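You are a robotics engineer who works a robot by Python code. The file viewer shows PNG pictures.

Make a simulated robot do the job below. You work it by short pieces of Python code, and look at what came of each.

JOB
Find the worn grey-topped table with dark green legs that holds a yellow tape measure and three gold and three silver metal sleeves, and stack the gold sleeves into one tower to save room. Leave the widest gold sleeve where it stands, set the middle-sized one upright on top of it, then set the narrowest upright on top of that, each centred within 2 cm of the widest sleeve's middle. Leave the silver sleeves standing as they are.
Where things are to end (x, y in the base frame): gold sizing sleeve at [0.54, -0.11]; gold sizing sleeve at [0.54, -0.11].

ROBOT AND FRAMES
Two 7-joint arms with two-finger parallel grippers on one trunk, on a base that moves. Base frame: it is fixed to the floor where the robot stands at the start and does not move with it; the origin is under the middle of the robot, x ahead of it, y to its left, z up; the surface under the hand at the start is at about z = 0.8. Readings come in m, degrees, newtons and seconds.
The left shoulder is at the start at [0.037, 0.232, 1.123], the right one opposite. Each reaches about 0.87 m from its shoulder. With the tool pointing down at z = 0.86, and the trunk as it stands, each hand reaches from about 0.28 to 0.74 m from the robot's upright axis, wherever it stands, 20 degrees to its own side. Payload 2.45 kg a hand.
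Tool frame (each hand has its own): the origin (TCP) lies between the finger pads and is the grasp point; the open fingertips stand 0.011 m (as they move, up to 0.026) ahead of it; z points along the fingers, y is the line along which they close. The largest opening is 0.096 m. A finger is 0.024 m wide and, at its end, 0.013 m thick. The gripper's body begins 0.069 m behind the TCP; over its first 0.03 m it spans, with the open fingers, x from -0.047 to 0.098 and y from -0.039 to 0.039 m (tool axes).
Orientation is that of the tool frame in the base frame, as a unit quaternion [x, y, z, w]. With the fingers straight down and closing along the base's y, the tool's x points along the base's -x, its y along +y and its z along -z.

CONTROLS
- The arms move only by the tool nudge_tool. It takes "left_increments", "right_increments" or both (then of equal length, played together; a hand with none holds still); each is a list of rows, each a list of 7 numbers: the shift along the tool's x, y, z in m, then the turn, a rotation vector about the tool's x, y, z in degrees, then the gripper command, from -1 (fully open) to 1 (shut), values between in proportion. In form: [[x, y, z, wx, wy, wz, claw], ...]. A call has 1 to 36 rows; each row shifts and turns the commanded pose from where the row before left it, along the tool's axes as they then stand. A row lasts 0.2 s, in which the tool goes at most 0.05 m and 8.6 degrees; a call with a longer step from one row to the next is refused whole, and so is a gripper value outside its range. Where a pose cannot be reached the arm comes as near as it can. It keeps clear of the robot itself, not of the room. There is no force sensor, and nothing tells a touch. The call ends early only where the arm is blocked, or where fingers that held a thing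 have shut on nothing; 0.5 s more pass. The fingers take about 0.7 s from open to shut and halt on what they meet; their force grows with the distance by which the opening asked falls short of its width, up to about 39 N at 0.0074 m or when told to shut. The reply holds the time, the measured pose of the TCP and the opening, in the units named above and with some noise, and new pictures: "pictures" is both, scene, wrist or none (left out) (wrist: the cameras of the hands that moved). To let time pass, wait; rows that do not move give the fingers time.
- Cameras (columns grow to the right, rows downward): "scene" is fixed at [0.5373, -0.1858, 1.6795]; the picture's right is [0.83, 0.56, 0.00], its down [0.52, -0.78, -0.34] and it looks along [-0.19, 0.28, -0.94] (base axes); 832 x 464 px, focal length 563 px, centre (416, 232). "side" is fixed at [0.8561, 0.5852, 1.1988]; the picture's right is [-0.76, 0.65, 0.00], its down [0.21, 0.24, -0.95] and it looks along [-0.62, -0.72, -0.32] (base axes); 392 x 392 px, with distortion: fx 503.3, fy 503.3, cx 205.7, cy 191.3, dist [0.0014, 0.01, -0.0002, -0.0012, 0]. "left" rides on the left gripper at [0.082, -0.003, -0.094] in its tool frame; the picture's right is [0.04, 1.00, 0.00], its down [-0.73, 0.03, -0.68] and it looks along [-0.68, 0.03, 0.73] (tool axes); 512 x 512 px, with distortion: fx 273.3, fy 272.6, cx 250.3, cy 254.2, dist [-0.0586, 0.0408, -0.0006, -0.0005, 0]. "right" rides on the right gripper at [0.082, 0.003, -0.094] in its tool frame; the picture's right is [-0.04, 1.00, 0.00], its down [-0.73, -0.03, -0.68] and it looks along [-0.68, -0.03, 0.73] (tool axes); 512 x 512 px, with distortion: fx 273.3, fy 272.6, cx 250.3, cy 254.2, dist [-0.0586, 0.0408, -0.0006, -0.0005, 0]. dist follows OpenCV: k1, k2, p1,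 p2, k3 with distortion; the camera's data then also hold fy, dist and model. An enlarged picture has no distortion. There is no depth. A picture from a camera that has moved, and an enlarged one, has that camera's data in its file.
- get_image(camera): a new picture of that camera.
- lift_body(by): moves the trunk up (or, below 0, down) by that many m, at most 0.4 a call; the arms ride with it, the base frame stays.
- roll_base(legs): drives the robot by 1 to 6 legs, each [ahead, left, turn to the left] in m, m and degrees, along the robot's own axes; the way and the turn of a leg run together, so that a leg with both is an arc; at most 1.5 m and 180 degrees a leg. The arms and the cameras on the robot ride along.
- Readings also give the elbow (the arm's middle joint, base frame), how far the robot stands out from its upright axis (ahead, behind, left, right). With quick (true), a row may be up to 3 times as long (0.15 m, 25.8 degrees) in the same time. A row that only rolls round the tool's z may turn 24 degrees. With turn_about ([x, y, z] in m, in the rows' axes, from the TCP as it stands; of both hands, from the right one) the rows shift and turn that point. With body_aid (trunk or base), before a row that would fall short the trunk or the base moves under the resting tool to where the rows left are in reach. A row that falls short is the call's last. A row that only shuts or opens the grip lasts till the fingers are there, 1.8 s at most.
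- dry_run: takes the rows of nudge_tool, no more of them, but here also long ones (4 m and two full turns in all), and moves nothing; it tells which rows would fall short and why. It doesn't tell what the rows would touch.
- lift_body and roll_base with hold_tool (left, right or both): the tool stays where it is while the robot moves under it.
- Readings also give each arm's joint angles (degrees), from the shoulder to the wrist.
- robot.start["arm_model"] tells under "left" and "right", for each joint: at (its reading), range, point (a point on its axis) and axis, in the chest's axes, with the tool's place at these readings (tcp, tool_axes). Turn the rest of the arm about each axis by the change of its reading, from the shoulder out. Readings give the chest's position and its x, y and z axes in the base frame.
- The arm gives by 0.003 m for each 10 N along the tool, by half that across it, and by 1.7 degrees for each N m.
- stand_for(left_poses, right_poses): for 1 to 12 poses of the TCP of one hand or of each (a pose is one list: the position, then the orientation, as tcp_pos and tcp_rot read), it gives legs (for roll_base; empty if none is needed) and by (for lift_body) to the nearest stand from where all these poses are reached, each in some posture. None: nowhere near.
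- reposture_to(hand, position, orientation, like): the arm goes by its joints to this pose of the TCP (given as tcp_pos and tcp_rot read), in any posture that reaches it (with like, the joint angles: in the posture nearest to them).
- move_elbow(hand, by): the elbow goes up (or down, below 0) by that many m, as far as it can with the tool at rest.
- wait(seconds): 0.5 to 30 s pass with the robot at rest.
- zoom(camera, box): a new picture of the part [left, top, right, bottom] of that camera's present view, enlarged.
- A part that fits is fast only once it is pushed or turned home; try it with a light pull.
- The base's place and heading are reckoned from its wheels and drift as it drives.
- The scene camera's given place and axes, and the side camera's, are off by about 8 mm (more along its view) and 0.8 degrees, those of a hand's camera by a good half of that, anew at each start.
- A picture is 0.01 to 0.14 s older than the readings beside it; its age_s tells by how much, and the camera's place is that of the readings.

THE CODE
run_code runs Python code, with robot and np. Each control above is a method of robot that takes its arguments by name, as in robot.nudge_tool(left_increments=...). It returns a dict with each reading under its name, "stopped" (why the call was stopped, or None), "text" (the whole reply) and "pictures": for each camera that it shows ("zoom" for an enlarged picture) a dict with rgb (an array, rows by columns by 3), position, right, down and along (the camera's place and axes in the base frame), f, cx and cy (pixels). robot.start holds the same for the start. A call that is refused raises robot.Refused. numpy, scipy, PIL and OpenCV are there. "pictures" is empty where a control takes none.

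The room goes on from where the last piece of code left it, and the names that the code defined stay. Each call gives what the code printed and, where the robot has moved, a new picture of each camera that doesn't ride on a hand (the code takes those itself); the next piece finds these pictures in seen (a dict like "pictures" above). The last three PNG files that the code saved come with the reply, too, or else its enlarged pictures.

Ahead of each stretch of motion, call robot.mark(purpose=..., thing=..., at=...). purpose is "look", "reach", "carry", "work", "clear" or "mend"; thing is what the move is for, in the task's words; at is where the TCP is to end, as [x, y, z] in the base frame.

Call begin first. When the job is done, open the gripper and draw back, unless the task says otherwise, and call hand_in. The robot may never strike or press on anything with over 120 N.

Request:
begin()

```text
The code runs in /workdir/runs/start0.
time_s: 0.0
left_tcp_pos: [0.4113, 0.1901, 1.1324]
left_tcp_rot: [0.0, 1.0, 0.0, 0.0]
left_width: 0.0957
left_joint angles: [108.4, 43.7, -68.1, 109.6, -68.7, 115.2, -107.3]
left_elbow: [0.2961, 0.4502, 1.1973]
right_tcp_pos: [0.4424, -0.091, 1.0954]
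right_tcp_rot: [0.001, 1.0, -0.001, 0.0]
right_width: 0.0961
right_joint angles: [106.6, 29.2, -73.8, 102.2, -74.7, 108.8, -103.0]
right_elbow: [0.3445, -0.3721, 1.1943]
trunk travel left (down, up): [-0.291, 0.275]
robot x, y, heading: [0.0001, 0.0038, -0.1]
stands out: [0.491, 0.276, 0.525, 0.444]
chest position: [0.022, 0.0001, 1.1228]
chest axes: [[0.9961, -0.0001, -0.0877], [0.0, 1.0, -0.0006], [0.0877, 0.0006, 0.9961]]
at 0 s; pictures: scene, side
```

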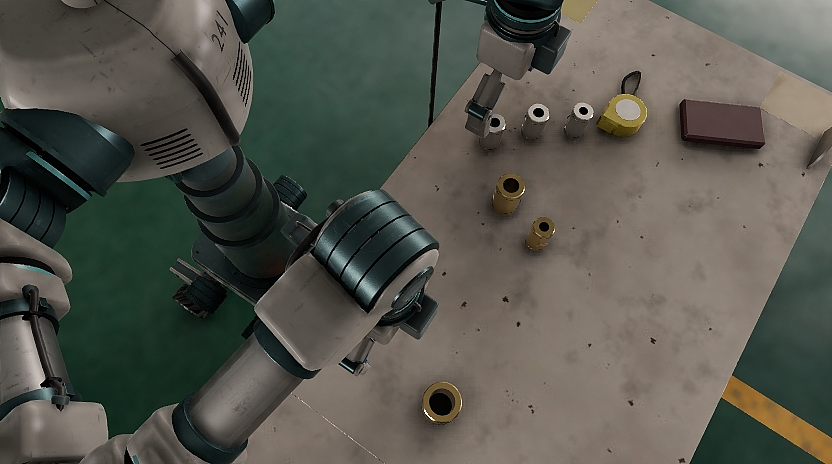

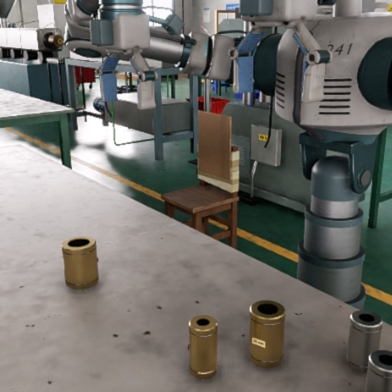

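```python
from PIL import Image
import json
print({k:(v if k not in('pictures','arm_model','text') else '') for k,v in robot.start.items()})
for c,p in robot.start['pictures'].items():
    print(c,{k:v for k,v in p.items() if k!='rgb'})
z1=robot.zoom(camera='scene',box=[470,160,580,270])
z2=robot.zoom(camera='scene',box=[400,360,490,450])
z3=robot.zoom(camera='side',box=[170,280,300,392])
z4=robot.zoom(camera='side',box=[40,220,120,300])
Z=[z['pictures']['zoom'] for z in (z1,z2,z3,z4)]
for i,p in enumerate(Z):
    print(p['rgb'].shape,{k:v for k,v in p.items() if k!='rgb'})
    Image.fromarray(p['rgb']).save(f'z{i}.png')
```

```text
{'stopped': None, 'text': '', 'time_s': 0.0, 'left_tcp_pos': [0.4113, 0.1901, 1.1324], 'left_tcp_rot': [0.0, 1.0, 0.0, 0.0], 'left_width': 0.0957, 'left_joint angles': [108.4, 43.7, -68.1, 109.6, -68.7, 115.2, -107.3], 'left_elbow': [0.2961, 0.4502, 1.1973], 'right_tcp_pos': [0.4424, -0.091, 1.0954], 'right_tcp_rot': [0.001, 1.0, -0.001, 0.0], 'right_width': 0.0961, 'right_joint angles': [106.6, 29.2, -73.8, 102.2, -74.7, 108.8, -103.0], 'right_elbow': [0.3445, -0.3721, 1.1943], 'trunk travel left (down, up)': [-0.291, 0.275], 'robot x, y, heading': [0.0001, 0.0038, -0.1], 'stands out': [0.491, 0.276, 0.525, 0.444], 'chest position': [0.022, 0.0001, 1.1228], 'chest axes': [[0.9961, -0.0001, -0.0877], [0.0, 1.0, -0.0006], [0.0877, 0.0006, 0.9961]], 'pictures': '', 'arm_model': ''}
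scene {'position': array([ 0.5373, -0.1858,  1.6795]), 'right': array([0.8311, 0.5561, 0.    ]), 'down': array([ 0.523 , -0.7816, -0.3399]), 'along': array([-0.189 ,  0.2825, -0.9405]), 'f': 562.8, 'cx': 416.0, 'cy': 232.0, 'age_s': 0.111}
right {'position': array([ 0.3614, -0.0878,  1.1901]), 'right': array([ 0.0403,  0.9992, -0.0029]), 'down': array([ 0.7347, -0.0277,  0.6778]), 'along': array([ 0.6772, -0.0294, -0.7352]), 'f': 273.3, 'cx': 250.3, 'cy': 254.2, 'fy': 272.6, 'dist': array([-0.0586,  0.0408, -0.0006, -0.0005,  0.    ]), 'model': 'radial', 'age_s': 0.093}
left {'position': array([0.3288, 0.1854, 1.2265]), 'right': array([-0.04  ,  0.9992, -0.0011]), 'down': array([0.733 , 0.0301, 0.6795]), 'along': array([ 0.679 ,  0.0264, -0.7336]), 'f': 273.3, 'cx': 250.3, 'cy': 254.2, 'fy': 272.6, 'dist': array([-0.0586,  0.0408, -0.0006, -0.0005,  0.    ]), 'model': 'radial', 'age_s': 0.103}
side {'position': array([0.8561, 0.5852, 1.1988]), 'right': array([-0.7563,  0.6542,  0.    ]), 'down': array([ 0.2069,  0.2391, -0.9487]), 'along': array([-0.6206, -0.7175, -0.3162]), 'f': 503.3, 'cx': 205.7, 'cy': 191.3, 'fy': 503.3, 'dist': array([ 0.0014,  0.01  , -0.0002, -0.0012,  0.    ]), 'model': 'radial', 'age_s': 0.09}
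(464, 832, 3) {'position': array([ 0.5373, -0.1858,  1.6795]), 'right': array([0.8311, 0.5561, 0.    ]), 'down': array([ 0.523 , -0.7816, -0.3399]), 'along': array([-0.189 ,  0.2825, -0.9405]), 'f': 2373.9, 'cx': -43.8, 'cy': 303.7, 'age_s': 0.111}
(464, 832, 3) {'position': array([ 0.5373, -0.1858,  1.6795]), 'right': array([0.8311, 0.5561, 0.    ]), 'down': array([ 0.523 , -0.7816, -0.3399]), 'along': array([-0.189 ,  0.2825, -0.9405]), 'f': 2901.4, 'cx': 266.5, 'cy': -659.9, 'age_s': 0.111}
(392, 392, 3) {'position': array([0.8561, 0.5852, 1.1988]), 'right': array([-0.7563,  0.6542,  0.    ]), 'down': array([ 0.2069,  0.2391, -0.9487]), 'along': array([-0.6206, -0.7175, -0.3162]), 'f': 1515.9, 'cx': 107.4, 'cy': -229.6, 'age_s': 0.09}
(392, 392, 3) {'position': array([0.8561, 0.5852, 1.1988]), 'right': array([-0.7563,  0.6542,  0.    ]), 'down': array([ 0.2069,  0.2391, -0.9487]), 'along': array([-0.6206, -0.7175, -0.3162]), 'f': 2466.2, 'cx': 811.1, 'cy': -140.6, 'age_s': 0.09}
at 0 s; pictures: z1.png, z2.png, z3.png
```

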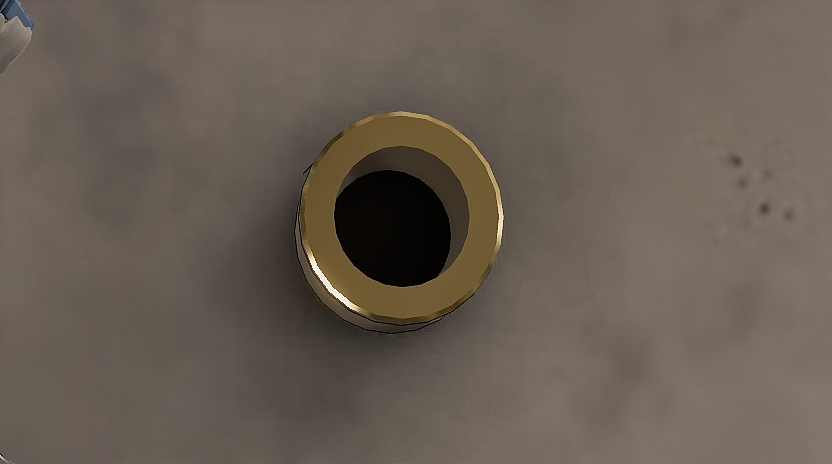

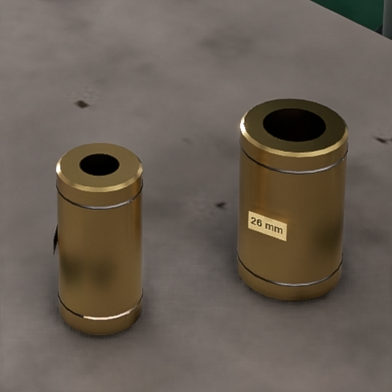

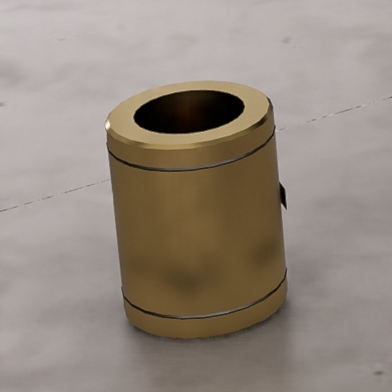

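```python
L0=robot.get_image(camera='left')['pictures']['left']
R0=robot.get_image(camera='right')['pictures']['right']
Image.fromarray(L0['rgb']).resize((1024,1024),Image.LANCZOS).save('L0.png')
Image.fromarray(R0['rgb']).resize((1024,1024),Image.LANCZOS).save('R0.png')
Image.fromarray(Z[0]['rgb']).save('zz.png')
```

```text
at 0 s; pictures: L0.png, R0.png, zz.png
```

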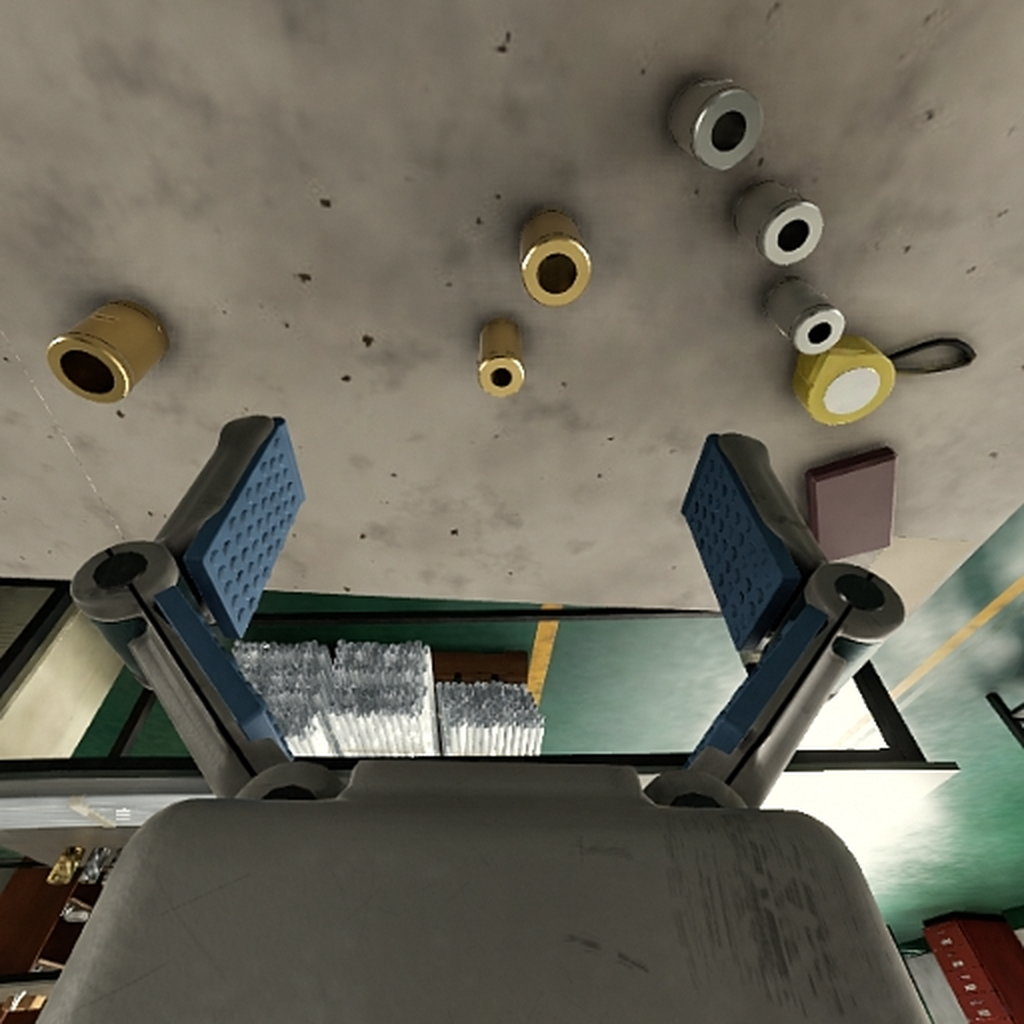

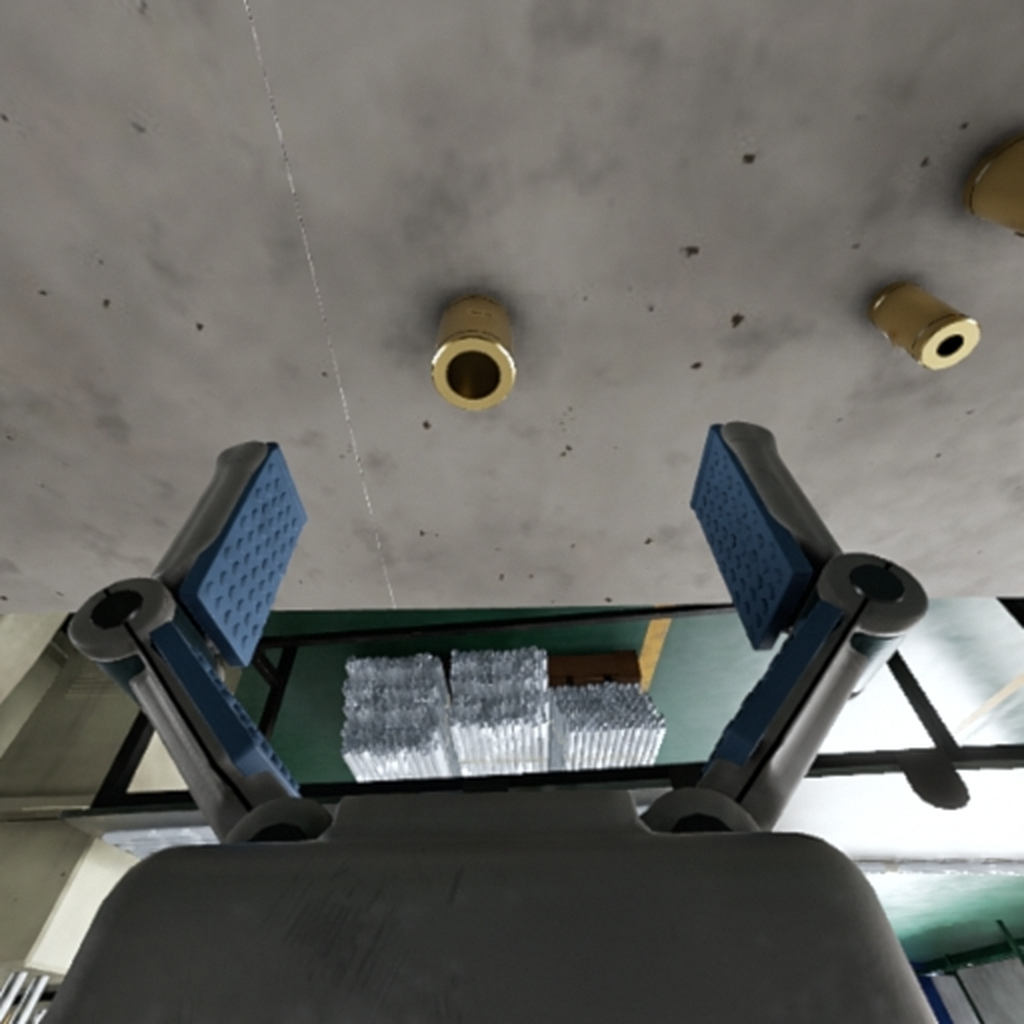

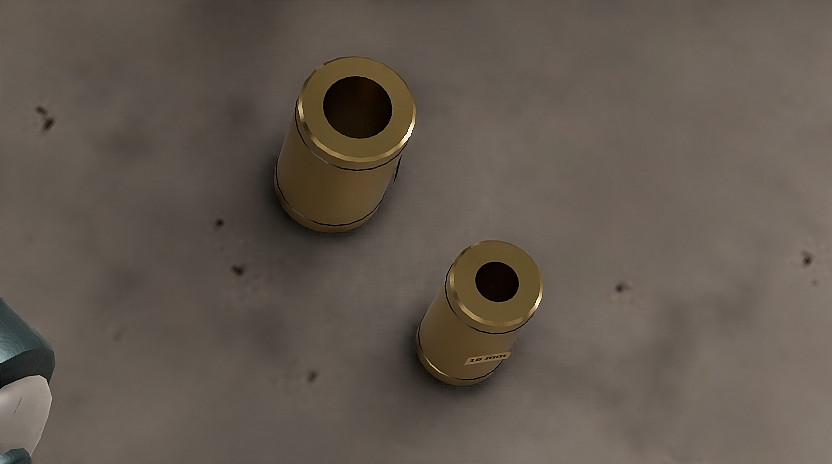

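```python
def zm(cam,box):
    return robot.zoom(camera=cam,box=box)['pictures']['zoom']
ZL_s=zm('left',[218,95,328,205])
ZL_w=zm('left',[10,135,95,220])
ZR_w=zm('right',[195,135,280,220])
ZR_n=zm('right',[420,120,505,205])
im=np.vstack([np.hstack([ZL_s['rgb'],ZL_w['rgb']]),np.hstack([ZR_w['rgb'],ZR_n['rgb']])])
print(im.shape)
for p in (ZL_s,ZL_w,ZR_w,ZR_n): print({k:v for k,v in p.items() if k!='rgb'})
Image.fromarray(im).save('a.png')
```

```text
(1024, 1024, 3)
{'position': array([0.3288, 0.1854, 1.2265]), 'right': array([-0.04  ,  0.9992, -0.0011]), 'down': array([0.733 , 0.0301, 0.6795]), 'along': array([ 0.679 ,  0.0264, -0.7336]), 'f': 1239.0, 'cx': 150.7, 'cy': 736.0, 'age_s': 0.103}
{'position': array([0.3288, 0.1854, 1.2265]), 'right': array([-0.04  ,  0.9992, -0.0011]), 'down': array([0.733 , 0.0301, 0.6795]), 'along': array([ 0.679 ,  0.0264, -0.7336]), 'f': 1600.6, 'cx': 1434.8, 'cy': 714.4, 'age_s': 0.103}
{'position': array([ 0.3614, -0.0878,  1.1901]), 'right': array([ 0.0403,  0.9992, -0.0029]), 'down': array([ 0.7347, -0.0277,  0.6778]), 'along': array([ 0.6772, -0.0294, -0.7352]), 'f': 1617.8, 'cx': 332.1, 'cy': 714.8, 'age_s': 0.093}
{'position': array([ 0.3614, -0.0878,  1.1901]), 'right': array([ 0.0403,  0.9992, -0.0029]), 'down': array([ 0.7347, -0.0277,  0.6778]), 'along': array([ 0.6772, -0.0294, -0.7352]), 'f': 1606.8, 'cx': -1016.7, 'cy': 807.0, 'age_s': 0.093}
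at 0 s; pictures: a.png
```

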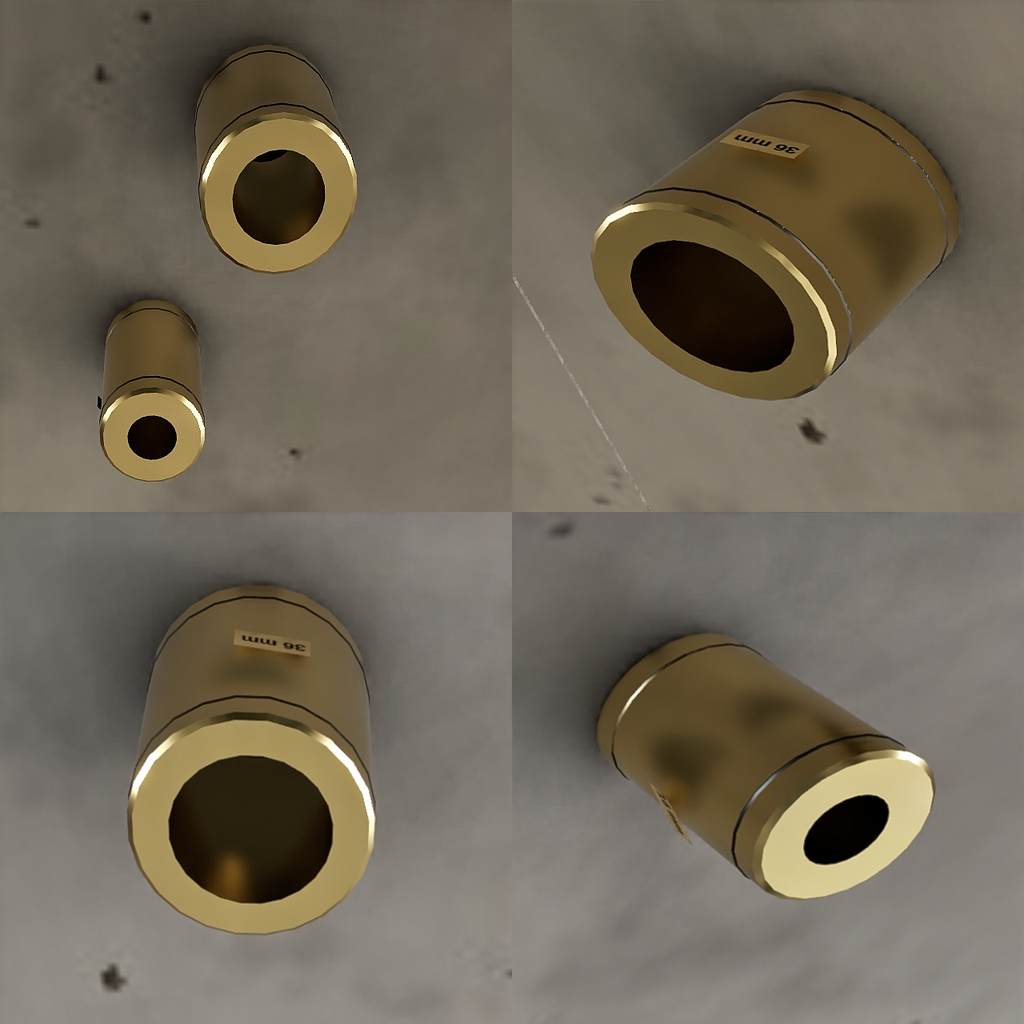

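```python
import cv2
from scipy.optimize import least_squares
from scipy.spatial.transform import Rotation as Rot
from scipy.ndimage import map_coordinates
def camR(p): 
    R=np.array([p['right'],p['down'],p['along']]).T
    u,s,vt=np.linalg.svd(R); return u@vt
def proj(p,X,d=None):
    R=camR(p); c=np.array(p['position'])
    if d is not None:
        c=c+R@d[:3]; R=R@Rot.from_rotvec(d[3:]).as_matrix()
    q=(np.atleast_2d(X)-c)@R
    return np.c_[p['f']*q[:,0]/q[:,2]+p['cx'],p.get('fy',p['f'])*q[:,1]/q[:,2]+p['cy']]
def ray(p,uv,d=None):
    R=camR(p); c=np.array(p['position'])
    if d is not None:
        c=c+R@d[:3]; R=R@Rot.from_rotvec(d[3:]).as_matrix()
    uv=np.atleast_2d(uv).astype(float)
    v=np.c_[(uv[:,0]-p['cx'])/p['f'],(uv[:,1]-p['cy'])/p.get('fy',p['f']),np.ones(len(uv))]@R.T
    return c,v/np.linalg.norm(v,axis=1)[:,None]
def onz(p,uv,z,d=None):
    c,v=ray(p,uv,d); return c+v*((z-c[2])/v[:,2])[:,None]
def tri(obs):
    A=np.zeros((3,3));b=np.zeros(3)
    for p,uv in obs:
        c,v=ray(p,uv);v=v[0];M=np.eye(3)-np.outer(v,v);A+=M;b+=M@c
    X=np.linalg.solve(A,b)
    return X,[np.round(np.linalg.norm(np.cross(X-ray(p,uv)[0],ray(p,uv)[1][0]))*1000,1) for p,uv in obs]
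obs={'w':[('scene',Z[1],(402,216.5)),('side',Z[3],(188.5,111.5)),('left',ZL_w,(200,305.5)),('right',ZR_w,(250.5,317.5))],
 'm':[('scene',Z[0],(357.5,107)),('side',Z[2],(294.5,125)),('left',ZL_s,(279,197))],
 'n':[('scene',Z[0],(497,282)),('side',Z[2],(99,164.5)),('left',ZL_s,(152,437)),('right',ZR_n,(334,317.5))]}
for k,o in obs.items():
    print(k,tri([(p,uv) for _,p,uv in o]))
    for n,p,uv in o: print('   ',n,onz(p,uv,0.875).round(4))
```

```text
w (array([ 0.53641466, -0.1177807 ,  0.86363356]), [np.float64(13.4), np.float64(13.5), np.float64(2.6), np.float64(5.2)])
    scene [[ 0.5433 -0.13    0.875 ]]
    side [[ 0.5359 -0.0874  0.875 ]]
    left [[ 0.5315 -0.1063  0.875 ]]
    right [[ 0.5343 -0.1133  0.875 ]]
m (array([0.45099989, 0.22138442, 0.86255261]), [np.float64(11.4), np.float64(8.7), np.float64(6.2)])
    scene [[0.4563 0.2033 0.875 ]]
    side [[0.4556 0.2357 0.875 ]]
    left [[0.4504 0.2253 0.875 ]]
n (array([0.52880803, 0.18990747, 0.86381139]), [np.float64(13.1), np.float64(7.9), np.float64(4.4), np.float64(4.0)])
    scene [[0.5335 0.1715 0.875 ]]
    side [[0.5324 0.2061 0.875 ]]
    left [[0.5254 0.1933 0.875 ]]
    right [[0.524  0.1855 0.875 ]]
at 0 s; pictures: none, as the robot has not moved
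```

```python
def rim(p,uv,r,z,span=0.25,n=72,it=3):
    g=cv2.GaussianBlur(p['rgb'].astype(np.float32)[...,:2].mean(2),(0,0),0.7)
    g=np.log(g+15)
    C=onz(p,uv,z)[0]; th=np.linspace(0,2*np.pi,n,endpoint=False)
    for i in range(it):
        rr=np.linspace(r*(1-span),r*(1+span),81); pts=[];S=[]
        for t in th:
            X=C+np.c_[rr*np.cos(t),rr*np.sin(t),0*rr]; q=proj(p,X)
            v=map_coordinates(g,[q[:,1],q[:,0]],order=1); dv=np.convolve(np.gradient(v),np.ones(5)/5,'same')
            j=np.argmax(dv); pts.append(q[j]);S.append(dv[j])
        pts=np.array(pts); W=onz(p,pts,z)
        s=least_squares(lambda a:np.hypot(W[:,0]-a[0],W[:,1]-a[1])-a[2],[C[0],C[1],r],loss='cauchy',f_scale=0.0002)
        C=np.array([s.x[0],s.x[1],z]); r=s.x[2]; span=max(span*0.6,0.1)
    ok=np.abs(s.fun)<0.0005
    return pts[ok],C,r
rb={'w':0.018,'m':0.013,'n':0.008}
RIM=[]
for k,o in obs.items():
    for n,p,uv in o:
        pts,C,r=rim(p,uv,rb[k],0.87)
        RIM.append((k,n,p,pts)); print(k,n,len(pts),C.round(4),round(r,5),proj(p,C).round(1))
# ortho views of table
def undist_proj(p,X,d=None):
    R=camR(p); c=np.array(p['position'])
    if d is not None:
        c=c+R@d[:3]; R=R@Rot.from_rotvec(d[3:]).as_matrix()
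    q=(np.atleast_2d(X)-c)@R
    x=q[:,0]/q[:,2];y=q[:,1]/q[:,2]
    if 'dist' in p:
        k1,k2,p1,p2,k3=p['dist'];r2=x*x+y*y;s=1+k1*r2+k2*r2**2+k3*r2**3
        x,y=x*s+2*p1*x*y+p2*(r2+2*x*x),y*s+p1*(r2+2*y*y)+2*p2*x*y
    return np.c_[p['f']*x+p['cx'],p.get('fy',p['f'])*y+p['cy']]
P0={'scene':robot.start['pictures']['scene'],'side':robot.start['pictures']['side'],'left':L0,'right':R0}
def ortho(p,z=0.8,d=None):
    xs=np.arange(0.3,0.8,0.001);ys=np.arange(-0.25,0.45,0.001)
    Y,X=np.meshgrid(ys,xs); q=undist_proj(p,np.c_[X.ravel(),Y.ravel(),np.full(X.size,z)],d).astype(np.float32)
    return cv2.remap(p['rgb'],q[:,0].reshape(X.shape),q[:,1].reshape(X.shape),cv2.INTER_CUBIC)
O={k:ortho(p) for k,p in P0.items()}
Image.fromarray(np.vstack([np.hstack([O['scene'],O['side']]),np.hstack([O['left'],O['right']])])).save('a.png')
```

```text
w scene 66 [ 0.543  -0.1294  0.87  ] 0.01796 [[401.4 215.1]]
w side 69 [ 0.5307 -0.0981  0.87  ] 0.01675 [[188.8 111. ]]
w left 72 [ 0.535  -0.1105  0.87  ] 0.01769 [[201.1 307.8]]
w right 72 [ 0.5376 -0.1138  0.87  ] 0.0179 [[250.4 319.5]]
m scene 72 [0.4556 0.2057 0.87  ] 0.01271 [[357.1 106.8]]
m side 70 [0.4492 0.2297 0.87  ] 0.01229 [[293.8 124.2]]
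m left 72 [0.4523 0.2257 0.87  ] 0.0128 [[278.3 197.8]]
n scene 72 [0.5332 0.1739 0.87  ] 0.00774 [[496.6 281.4]]
n side 72 [0.5273 0.2001 0.87  ] 0.00722 [[ 99.  164.2]]
n left 72 [0.5283 0.1933 0.87  ] 0.00766 [[151.6 437.3]]
n right 72 [0.5267 0.1898 0.87  ] 0.00757 [[333.6 317.8]]
at 0 s; pictures: a.png
```

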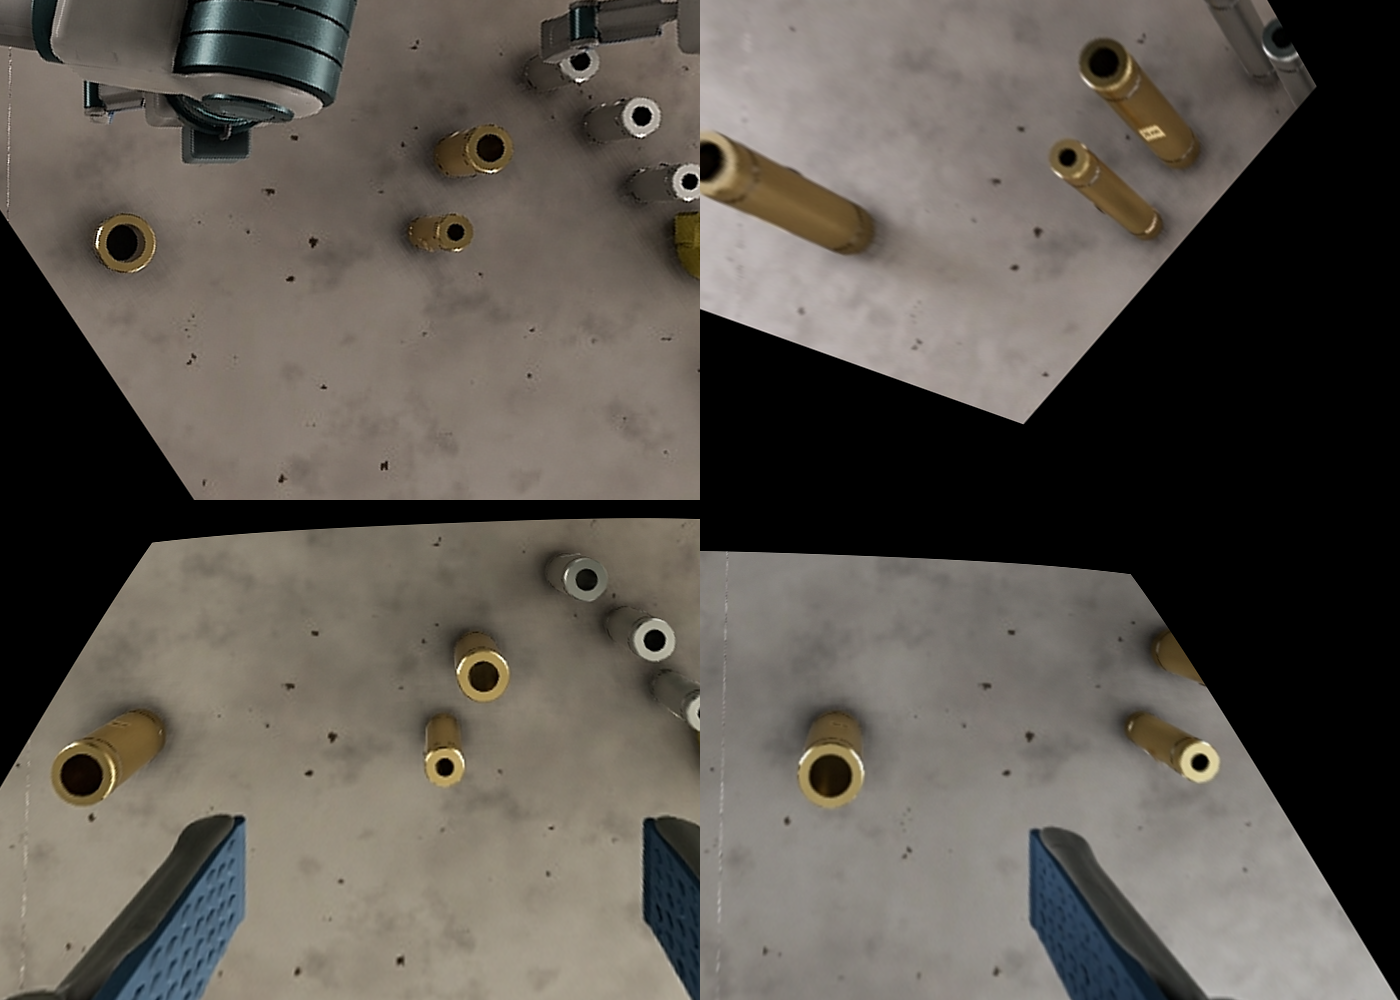

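```python
marks={'A':dict(scene=(313,242),side=(338,232),left=(332,237),right=(330,236)),
'B':dict(scene=(290,279),side=(314,267),left=(309,273),right=(306,273)),
'C':dict(scene=(270,191),side=(296,181),left=(290,186),right=(286,186)),
'D':dict(scene=(324,387),side=(346,374),left=(341,381)),
'E':dict(scene=(384,466),left=(400,461)),
'F':dict(scene=(282,479),left=(298,471),right=(296,471)),
'G':dict(scene=(532,330),left=(551,328)),
'H':dict(scene=(529,376),left=(548,374)),
'I':dict(left=(315,133),right=(311,132),side=(322,129)),
'J':dict(left=(92,317),right=(87,320),side=(101,311)),
'K':dict(scene=(481,274),left=(500,271))}
def cen(im,uv,h=6):
    g=cv2.GaussianBlur(im.astype(np.float32).mean(2),(0,0),1.2)
    u,v=uv; w=g[v-h:v+h+1,u-h:u+h+1]; b=np.median(w); d=np.clip(b-w-0.4*(b-w[h-2:h+3,h-2:h+3].min()),0,None)
    yy,xx=np.mgrid[-h:h+1,-h:h+1]; return u+(d*xx).sum()/d.sum(),v+(d*yy).sum()/d.sum()
TIE=[];M0={}
for k,m in marks.items():
    for c,uv in m.items():
        u,v=cen(O[c],uv); X=np.array([0.3+v*0.001,-0.25+u*0.001,0.8]); M0[k]=X[:2]
        TIE.append((k,c,P0[c],proj(P0[c],X)[0]))
cams=['scene','side','left','right'];mk=list(marks)
sig={'scene':[.006,.006,.01]+[np.radians(.6)]*3,'side':[.006,.006,.01]+[np.radians(.6)]*3,'left':[.003,.003,.004]+[np.radians(.35)]*3,'right':[.003,.003,.004]+[np.radians(.35)]*3}
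def unpack(x):
    D={c:x[6*i:6*i+6] for i,c in enumerate(cams)}
    S={k:x[24+4*i:28+4*i] for i,k in enumerate('wmn')}
    zt=x[36]; M={k:x[37+2*i:39+2*i] for i,k in enumerate(mk)}
    return D,S,zt,M
def res(x):
    D,S,zt,M=unpack(x); r=[D[c]/sig[c] for c in cams]
    for k,c,p,uv in TIE: r.append((proj(p,[*M[k],zt],D[c])[0]-uv)/0.4)
    for k,c,p,pts in RIM:
        W=onz(p,pts,S[k][2],D[c]); r.append((np.hypot(W[:,0]-S[k][0],W[:,1]-S[k][1])-S[k][3])/(0.0015 if c!='side' else 0.003))
    return np.concatenate(r)
x0=np.r_[np.zeros(24),.537,-.113,.87,.018,.452,.225,.87,.013,.528,.193,.87,.008,.8,np.concatenate([M0[k] for k in mk])]
s=least_squares(res,x0,loss='soft_l1',x_scale=0.001);D,S,zt,M=unpack(s.x);xs=s.x
sd=np.sqrt(np.diag(np.linalg.inv(s.jac.T@s.jac)))
for c in cams: print(c,(D[c][:3]*1000).round(1),np.degrees(D[c][3:]).round(2))
print(S,zt,sd[24:37].round(4),s.cost)
print(s.fun[24:24+2*len(TIE)].round(1))
```

```text
scene [ 0.4 -6.4  5.7] [0.65 0.41 0.36]
side [ 0.1 -0.4 -9. ] [ 0.34 -0.72  0.07]
left [-1.3  0.9 -0.6] [-0.04 -0.02 -0.34]
right [-0.3 -0.9  1.3] [-0.21  0.03  0.39]
{'w': array([ 0.53737753, -0.1132066 ,  0.87157657,  0.01776543]), 'm': array([0.45274091, 0.22329936, 0.87109447, 0.01275419]), 'n': array([0.53009753, 0.19138052, 0.86910765, 0.007681  ])} 0.8013588448472712 [0.0033 0.003  0.0044 0.0002 0.0027 0.0031 0.0043 0.0002 0.0031 0.0029
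 0.0043 0.0001 0.005 ] 9.360325564904992
[ 0.1  0.5  0.3 -0.1 -0.1 -0.1  0.2  0.1  0.1  0.5  0.4 -0.1  0.  -0.
  0.1  0.1  0.5  0.8  0.3  0.3 -0.4 -0.2  0.3 -0.1  0.1  0.2  0.1 -0.4
  0.3  0.3 -0.2  0.2  0.4  0.1 -0.4  0.2  0.1  0.2  0.3  0.4  0.  -0.1
 -0.1 -0.   0.1 -0.1 -0.2 -0.1 -0.4 -0.2  0.1  0.2  0.2  0.5 -0.3 -0.
  0.2 -0.1 -0.   0.4  0.1 -0.  -0.1 -0.1]
at 0 s; pictures: none, as the robot has not moved
```

```python
def circ(c,r,z,n=90):
    t=np.linspace(0,2*np.pi,n);return np.c_[c[0]+r*np.cos(t),c[1]+r*np.sin(t),np.full(n,z)]
def draw(p,curves,d=None):
    im=p['rgb'].copy()
    for X in curves:
        for q in proj(p,X,d): cv2.circle(im,(int(round(q[0]*16)),int(round(q[1]*16))),10,(0,255,255),-1,cv2.LINE_AA,4)
    return im
ro={'w':.0275,'m':.0225,'n':.0175}
cur=[circ(S[k],ro[k],z) for k in 'wmn' for z in (zt+.0015,S[k][2]-.0015)]
Image.fromarray(np.vstack([np.hstack([draw(ZL_s,cur,D['left']),draw(ZL_w,cur,D['left'])]),np.hstack([draw(ZR_w,cur,D['right']),draw(ZR_n,cur,D['right'])])])).save('a.png')
SIL=onz(P0['scene'],[(495,123),(538,113),(583,111)],0.865,D['scene']);print(SIL)
DOWN=Rot.from_quat([0,1,0,0])
st=robot.start
cmd={h:[np.array(st[h+'_tcp_pos']),Rot.from_quat(st[h+'_tcp_rot']),-1.0] for h in('left','right')}
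def torows(h,poses):
    p,R,g=cmd[h];rows=[]
    for p2,R2,g2 in poses:
        rows.append([*map(float,R.inv().apply(np.array(p2)-p)),*map(float,np.degrees((R.inv()*R2).as_rotvec())),float(g2)]);p,R=np.array(p2),R2
    return rows
way=[(.4527,.2233,.925),(.4527,.2233,.848),(.4527,.2233,.95),(.5374,-.1132,.95),(.5374,-.1132,.918),(.5374,-.1132,1.0),(.530,.191,.93),(.530,.191,.848),(.530,.191,1.0),(.5374,-.1132,1.02),(.5374,-.1132,.988),(.5374,-.1132,1.09),(.44,.12,1.12)]
print(robot.dry_run(left_increments=torows('left',[(w,DOWN,-1) for w in way]),right_increments=torows('right',[((.41,-.33,1.10),DOWN,-1)]*len(way)))['text'])
```

```text
[[0.37293016 0.31065996 0.865     ]
 [0.42321865 0.36699949 0.865     ]
 [0.48434032 0.41207636 0.865     ]]
every row is in reach
at 0 s; pictures: scene, side, a.png
```

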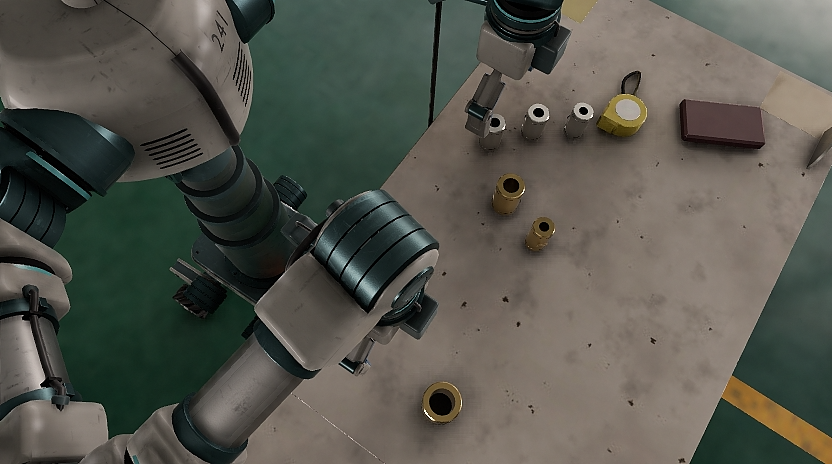

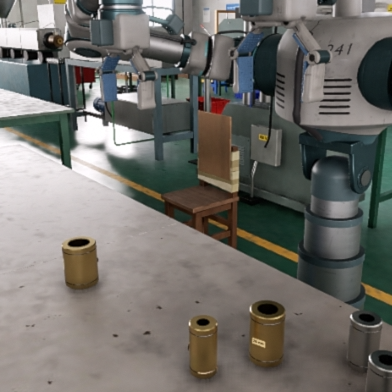

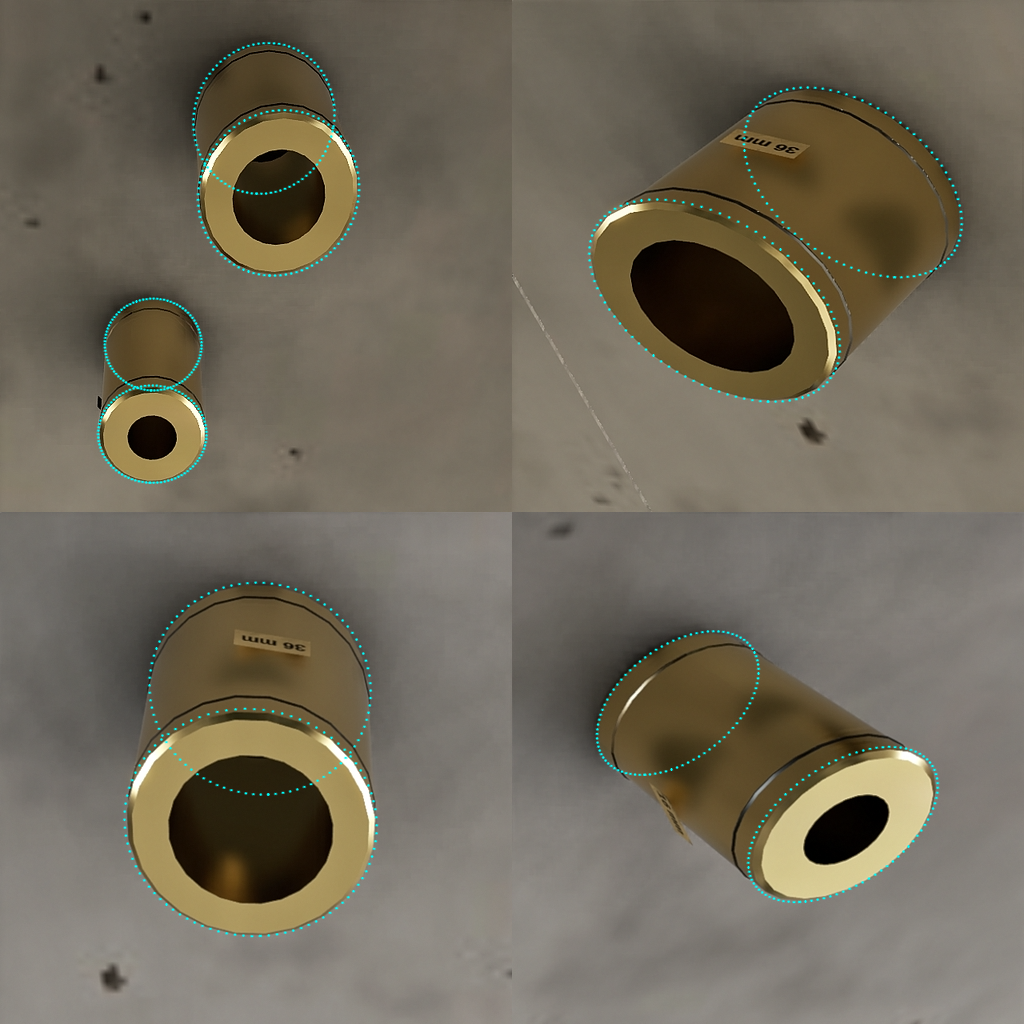

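```python
from math import comb
def bez(h,ctrl,n,g=None,R=DOWN):
    P=np.array([cmd[h][0],*ctrl],float);m=len(P)-1;t=np.linspace(0,1,400)
    C=sum(comb(m,i)*((1-t)**(m-i)*t**i)[:,None]*P[i] for i in range(m+1))
    L=np.r_[0,np.cumsum(np.linalg.norm(np.diff(C,axis=0),axis=1))]
    u=np.arange(1,n+1)/n;s=0.5-0.5*np.cos(np.pi*u);g0=cmd[h][2];g=g0 if g is None else g
    R0_=cmd[h][1];rv=(R0_.inv()*R).as_rotvec()
    return [(np.array([np.interp(a*L[-1],L,C[:,j]) for j in range(3)]),R0_*Rot.from_rotvec(rv*a),g0+(g-g0)*a) for a in s]
def go(pictures='none',**kw):
    r=robot.nudge_tool(**{h+'_increments':torows(h,ps) for h,ps in kw.items()},pictures=pictures)
    for h,ps in kw.items(): cmd[h]=[np.array(ps[-1][0]),ps[-1][1],ps[-1][2]]
    print(r['text']);return r
robot.mark(purpose='reach',thing='middle-sized gold sleeve',at=[.4527,.2233,.848])
r=go(left=bez('left',[(.4527,.2233,1.03),(.4527,.2233,.92)],9,g=-0.7),right=bez('right',[(.41,-.33,1.10)],9))
L1=robot.get_image(camera='left')['pictures']['left']
R1=robot.get_image(camera='right')['pictures']['right']
Image.fromarray(np.hstack([L1['rgb'],R1['rgb']])).save('a.png')
```

```text
time_s: 3.1
left_tcp_pos: [0.4514, 0.222, 0.9233]
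left_tcp_rot: [-0.001, 1.0, -0.001, 0.002]
left_width: 0.0815
left_joint angles: [96.4, 52.8, -90.2, 114.4, -89.0, 90.3, -118.4]
left_elbow: [0.2677, 0.487, 1.1292]
right_tcp_pos: [0.4091, -0.3301, 1.0993]
right_tcp_rot: [0.001, 1.0, 0.0, -0.001]
right_width: 0.0961
right_joint angles: [115.0, 65.9, -81.6, 111.5, -71.7, 111.4, -130.3]
right_elbow: [0.1932, -0.5327, 1.1848]
left joints allow a turn about the tool's z of: [50.0, -290.0]
right joints allow a turn about the tool's z of: [310.0, -40.0]
trunk travel left (down, up): [-0.291, 0.275]
robot x, y, heading: [0.0001, 0.0038, -0.1]
stands out: [0.502, 0.276, 0.553, 0.605]
chest position: [0.022, -0.0004, 1.122]
chest axes: [[0.9962, 0.0, -0.0877], [0.0, 1.0, 0.0005], [0.0877, -0.0005, 0.9962]]
at 3 s; pictures: scene, side, a.png
```

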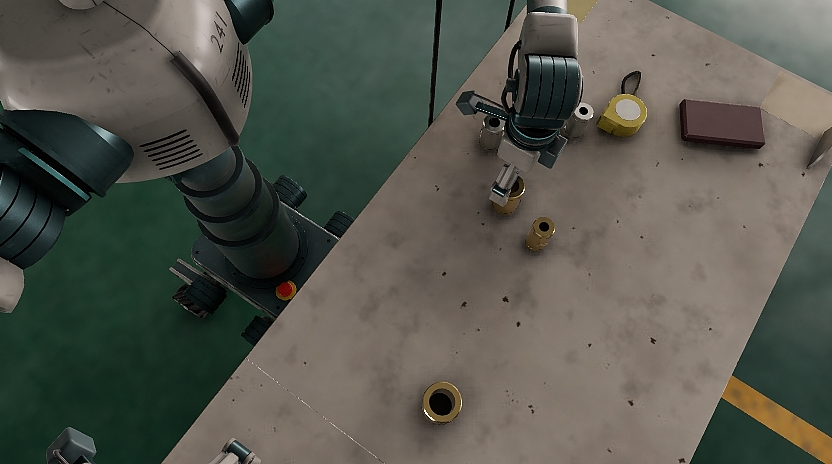

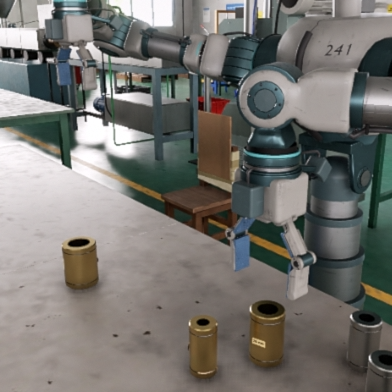

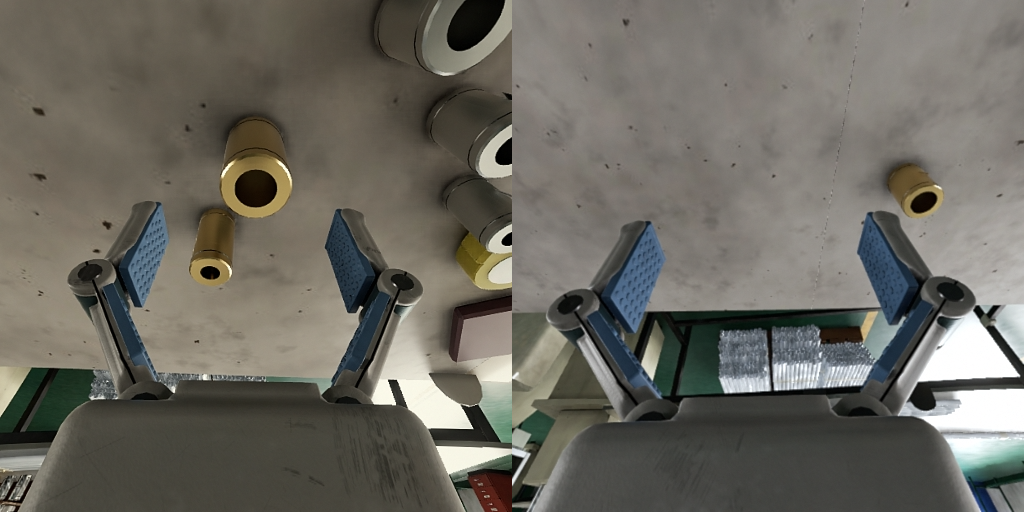

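```python
def zat(cam,pfull,X,half):
    u,v=undist_proj(pfull,X,D[cam])[0];H,W=pfull['rgb'].shape[:2]
    return zm(cam,[int(max(0,u-half)),int(max(0,v-half)),int(min(W,u+half)),int(min(H,v+half))])
Z1m=zm('left',[165,110,345,290]); Z1w=zat('right',R1,S['w'][:3],45)
for k,c,p in(('m','left',Z1m),('n','left',Z1m),('w','right',Z1w)):
    uv=proj(p,S[k][:3],D[c])[0];pts,C,r_=rim(p,uv,S[k][3],S[k][2],span=0.45,it=4)
    print(k,len(pts),C.round(4),round(r_,5),p['position']);RIM.append((k,c,p,pts))
s=least_squares(res,xs,loss='soft_l1',x_scale=0.001);D,S,zt,M=unpack(s.x);xs=s.x
for c in cams: print(c,(D[c][:3]*1000).round(1),np.degrees(D[c][3:]).round(2))
print(S,zt,s.cost)
ro={'w':.027,'m':.022,'n':.017}
cur=[circ(S[k],ro[k],z) for k in 'wmn' for z in (zt+.0015,S[k][2]-.0015)]+[circ(S[k],S[k][3],S[k][2]) for k in 'wmn']
Image.fromarray(np.hstack([draw(Z1m,cur,D['left']),draw(Z1w,cur,D['right'])])).save('a.png')
g=robot.get_image(camera='left');print(g['text'],g.keys())
```

```text
m 72 [0.451  0.2256 0.8711] 0.01264 [0.3691 0.2192 1.0164]
n 72 [0.5273 0.1939 0.8691] 0.0076 [0.3691 0.2192 1.0164]
w 72 [ 0.5367 -0.1113  0.8716] 0.01763 [ 0.3273 -0.3267  1.1944]
scene [-0.6 -4.8 11.6] [0.79 0.47 0.06]
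side [ 3.5  0.9 -4.5] [ 0.54 -0.94  0.02]
left [-3.8  1.5 -1.7] [ 0.12  0.36 -0.5 ]
right [ 0.7 -0.4  2.4] [-0.13  0.24  0.14]
{'w': array([ 0.53658926, -0.1110733 ,  0.87399665,  0.0175752 ]), 'm': array([0.45112683, 0.2225312 , 0.87255942, 0.01269665]), 'n': array([0.5281342 , 0.19127492, 0.87051288, 0.00763316])} 0.8036780981607649 14.143417055615497
taken dict_keys(['stopped', 'text', 'taken', 'pictures'])
at 3 s; pictures: a.png
```

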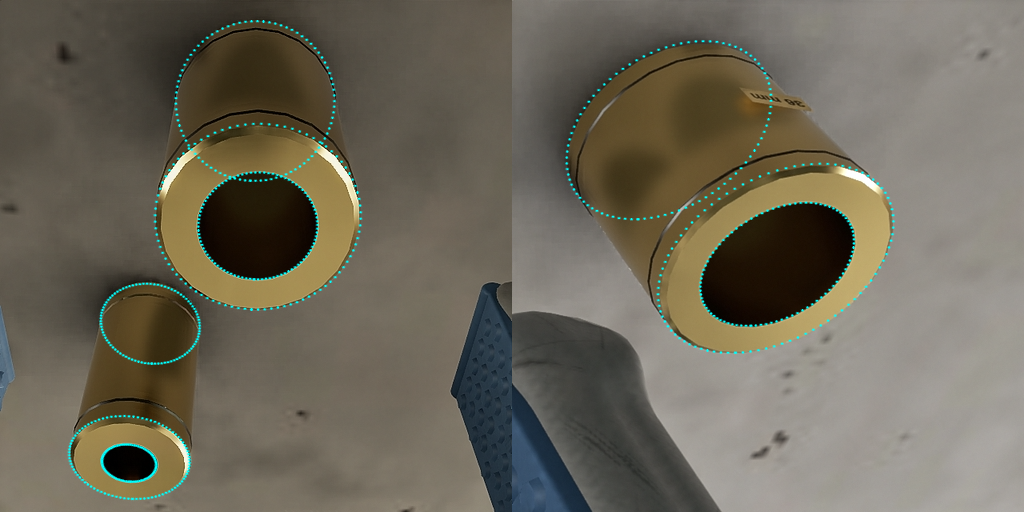

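```python
Fa=zm('left',[85,190,213,318]);Fb=zm('left',[285,195,413,323])
Image.fromarray(np.hstack([Fa['rgb'],Fb['rgb']])).save('a.png')
ps=[robot.get_image(camera='left')['pictures']['left'] for i in range(8)]
print(np.array([p['position'] for p in ps]));print(np.array([p['along'] for p in ps]))
```

```text
[[0.3691 0.2192 1.0164]
 [0.3691 0.2192 1.0164]
 [0.3691 0.2192 1.0164]
 [0.3691 0.2192 1.0164]
 [0.3691 0.2192 1.0164]
 [0.3691 0.2192 1.0164]
 [0.3691 0.2192 1.0164]
 [0.3691 0.2192 1.0164]]
[[ 0.6803  0.0275 -0.7324]
 [ 0.6803  0.0275 -0.7324]
 [ 0.6803  0.0275 -0.7324]
 [ 0.6803  0.0275 -0.7324]
 [ 0.6803  0.0275 -0.7324]
 [ 0.6803  0.0275 -0.7324]
 [ 0.6803  0.0275 -0.7324]
 [ 0.6803  0.0275 -0.7324]]
at 3 s; pictures: a.png
```

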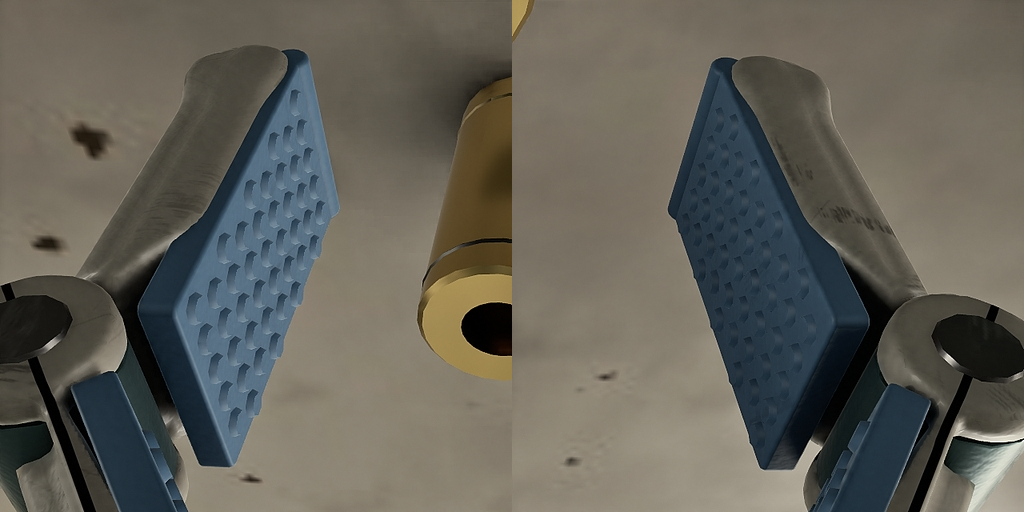

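```python
tp=np.array(r['left_tcp_pos']);tR=Rot.from_quat(r['left_tcp_rot'])
ca=[(305,53),(340,212),(233,466),(175,316)];cb=[(714-512,61),(668-512,212),(761-512,469),(835-512,324)]
for d in (None,D['left']):
  for a,b in zip(ca,cb):
    c,va=ray(Fa,a,d);_,vb=ray(Fb,b,d);c=tR.inv().apply(c-tp);va=tR.inv().apply(va[0]);vb=tR.inv().apply(vb[0])
    t=np.linalg.lstsq(np.c_[-va,vb],[0,.0825,0],rcond=None)[0]
    print((c+va*t[0]).round(4),(c+vb*t[1]).round(4),((2*c+va*t[0]+vb*t[1])/2).round(4))
  print(c)
```

```text
[ 0.0123 -0.0417  0.0157] [0.0119 0.0408 0.0155] [ 0.0121 -0.0004  0.0156]
[-0.0126 -0.0416  0.016 ] [-0.0127  0.0409  0.0159] [-0.0126 -0.0004  0.016 ]
[-0.0083 -0.042  -0.0286] [-0.0085  0.0405 -0.0289] [-0.0084 -0.0007 -0.0287]
[ 0.0138 -0.0418 -0.029 ] [ 0.0137  0.0407 -0.0291] [ 0.0138 -0.0006 -0.029 ]
[ 0.08193258 -0.00282229 -0.09342284]
[ 0.0121 -0.0449  0.0134] [0.0124 0.0376 0.0136] [ 0.0122 -0.0036  0.0135]
[-0.0127 -0.0445  0.0137] [-0.0123  0.038   0.0141] [-0.0125 -0.0033  0.0139]
[-0.0084 -0.0448 -0.0309] [-0.0083  0.0377 -0.0307] [-0.0084 -0.0036 -0.0308]
[ 0.0136 -0.0449 -0.0314] [ 0.014   0.0376 -0.031 ] [ 0.0138 -0.0036 -0.0312]
[ 0.0817772  -0.00662553 -0.09569145]
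at 3 s; pictures: none, as the robot has not moved
```

```python
tp1,tR1=tp.copy(),tR
def key(c,p): return (c,tuple(np.round(p['position'],4)))
def solve():
    global D,S,zt,M,xs,E
    keys=sorted({key(c,p) for k,c,p,_ in RIM+TIE if c in('left','right')});n0=len(xs)
    def res2(x):
        D,S,zt,M=unpack(x[:n0]);E={k:x[n0+6*i:n0+6*i+6] for i,k in enumerate(keys)}
        dd=lambda c,p:D[c]+E.get(key(c,p),0)
        r=[D[c]/sig[c] for c in cams]+[e/([.0008]*3+[.003]*3) for e in E.values()]
        for k,c,p,uv in TIE: r.append((proj(p,[*M[k],zt],dd(c,p))[0]-uv)/0.4)
        for k,c,p,pts in RIM:
            W=onz(p,pts,S[k][2],dd(c,p)); r.append((np.hypot(W[:,0]-S[k][0],W[:,1]-S[k][1])-S[k][3])/(0.001 if c!='side' else 0.003))
        mids=[]
        for a,b in zip(ca,cb):
            c,va=ray(Fa,a,D['left']);_,vb=ray(Fb,b,D['left']);c=tR1.inv().apply(c-tp1);va=tR1.inv().apply(va[0]);vb=tR1.inv().apply(vb[0])
            t=np.linalg.lstsq(np.c_[-va,vb],[0,.0825,0],rcond=None)[0];mids.append((2*c+va*t[0]+vb*t[1])/2)
        mids=np.array(mids);r+= [mids[:,1]/.0004,[mids[:2,0].mean()/.0015]]
        return np.concatenate(r)
    s=least_squares(res2,np.r_[xs,np.zeros(6*len(keys))],x_scale=.001);xs=s.x[:n0];D,S,zt,M=unpack(xs);E={k:s.x[n0+6*i:n0+6*i+6] for i,k in enumerate(keys)}
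    for c in cams: print(c,(D[c][:3]*1000).round(1),np.degrees(D[c][3:]).round(2))
    for k,e in E.items(): print(k[0],np.array(k[1]),(e[:3]*1000).round(1),np.degrees(e[3:]).round(2))
    print({k:v.round(4) for k,v in S.items()},zt,s.cost)
solve()
```

```text
scene [ 0.6 -7.1  7.4] [0.75 0.46 0.29]
side [ 2.1 -0.2 -9.6] [ 0.35 -0.73  0.03]
left [ 0.4  1.1 -1.2] [-0.02  0.03 -0.28]
right [ 0.9 -1.4  1.3] [-0.13  0.13  0.31]
left [0.3288 0.1854 1.2265] [-0.  -0.1  0. ] [ 0.02  0.04 -0.07]
left [0.3691 0.2192 1.0164] [-0.2  0.2 -0. ] [-0.03 -0.05  0.01]
right [ 0.3273 -0.3267  1.1944] [-0.3 -0.2 -0.1] [ 0.04 -0.04 -0.03]
right [ 0.3614 -0.0878  1.1901] [0.3 0.1 0.2] [-0.07  0.07  0.1 ]
{'w': array([ 0.5368, -0.1105,  0.8719,  0.0177]), 'm': array([0.452 , 0.2256, 0.8715, 0.0128]), 'n': array([0.5293, 0.1938, 0.8696, 0.0077])} 0.8018782407461913 13.957851087363563
at 3 s; pictures: none, as the robot has not moved
```

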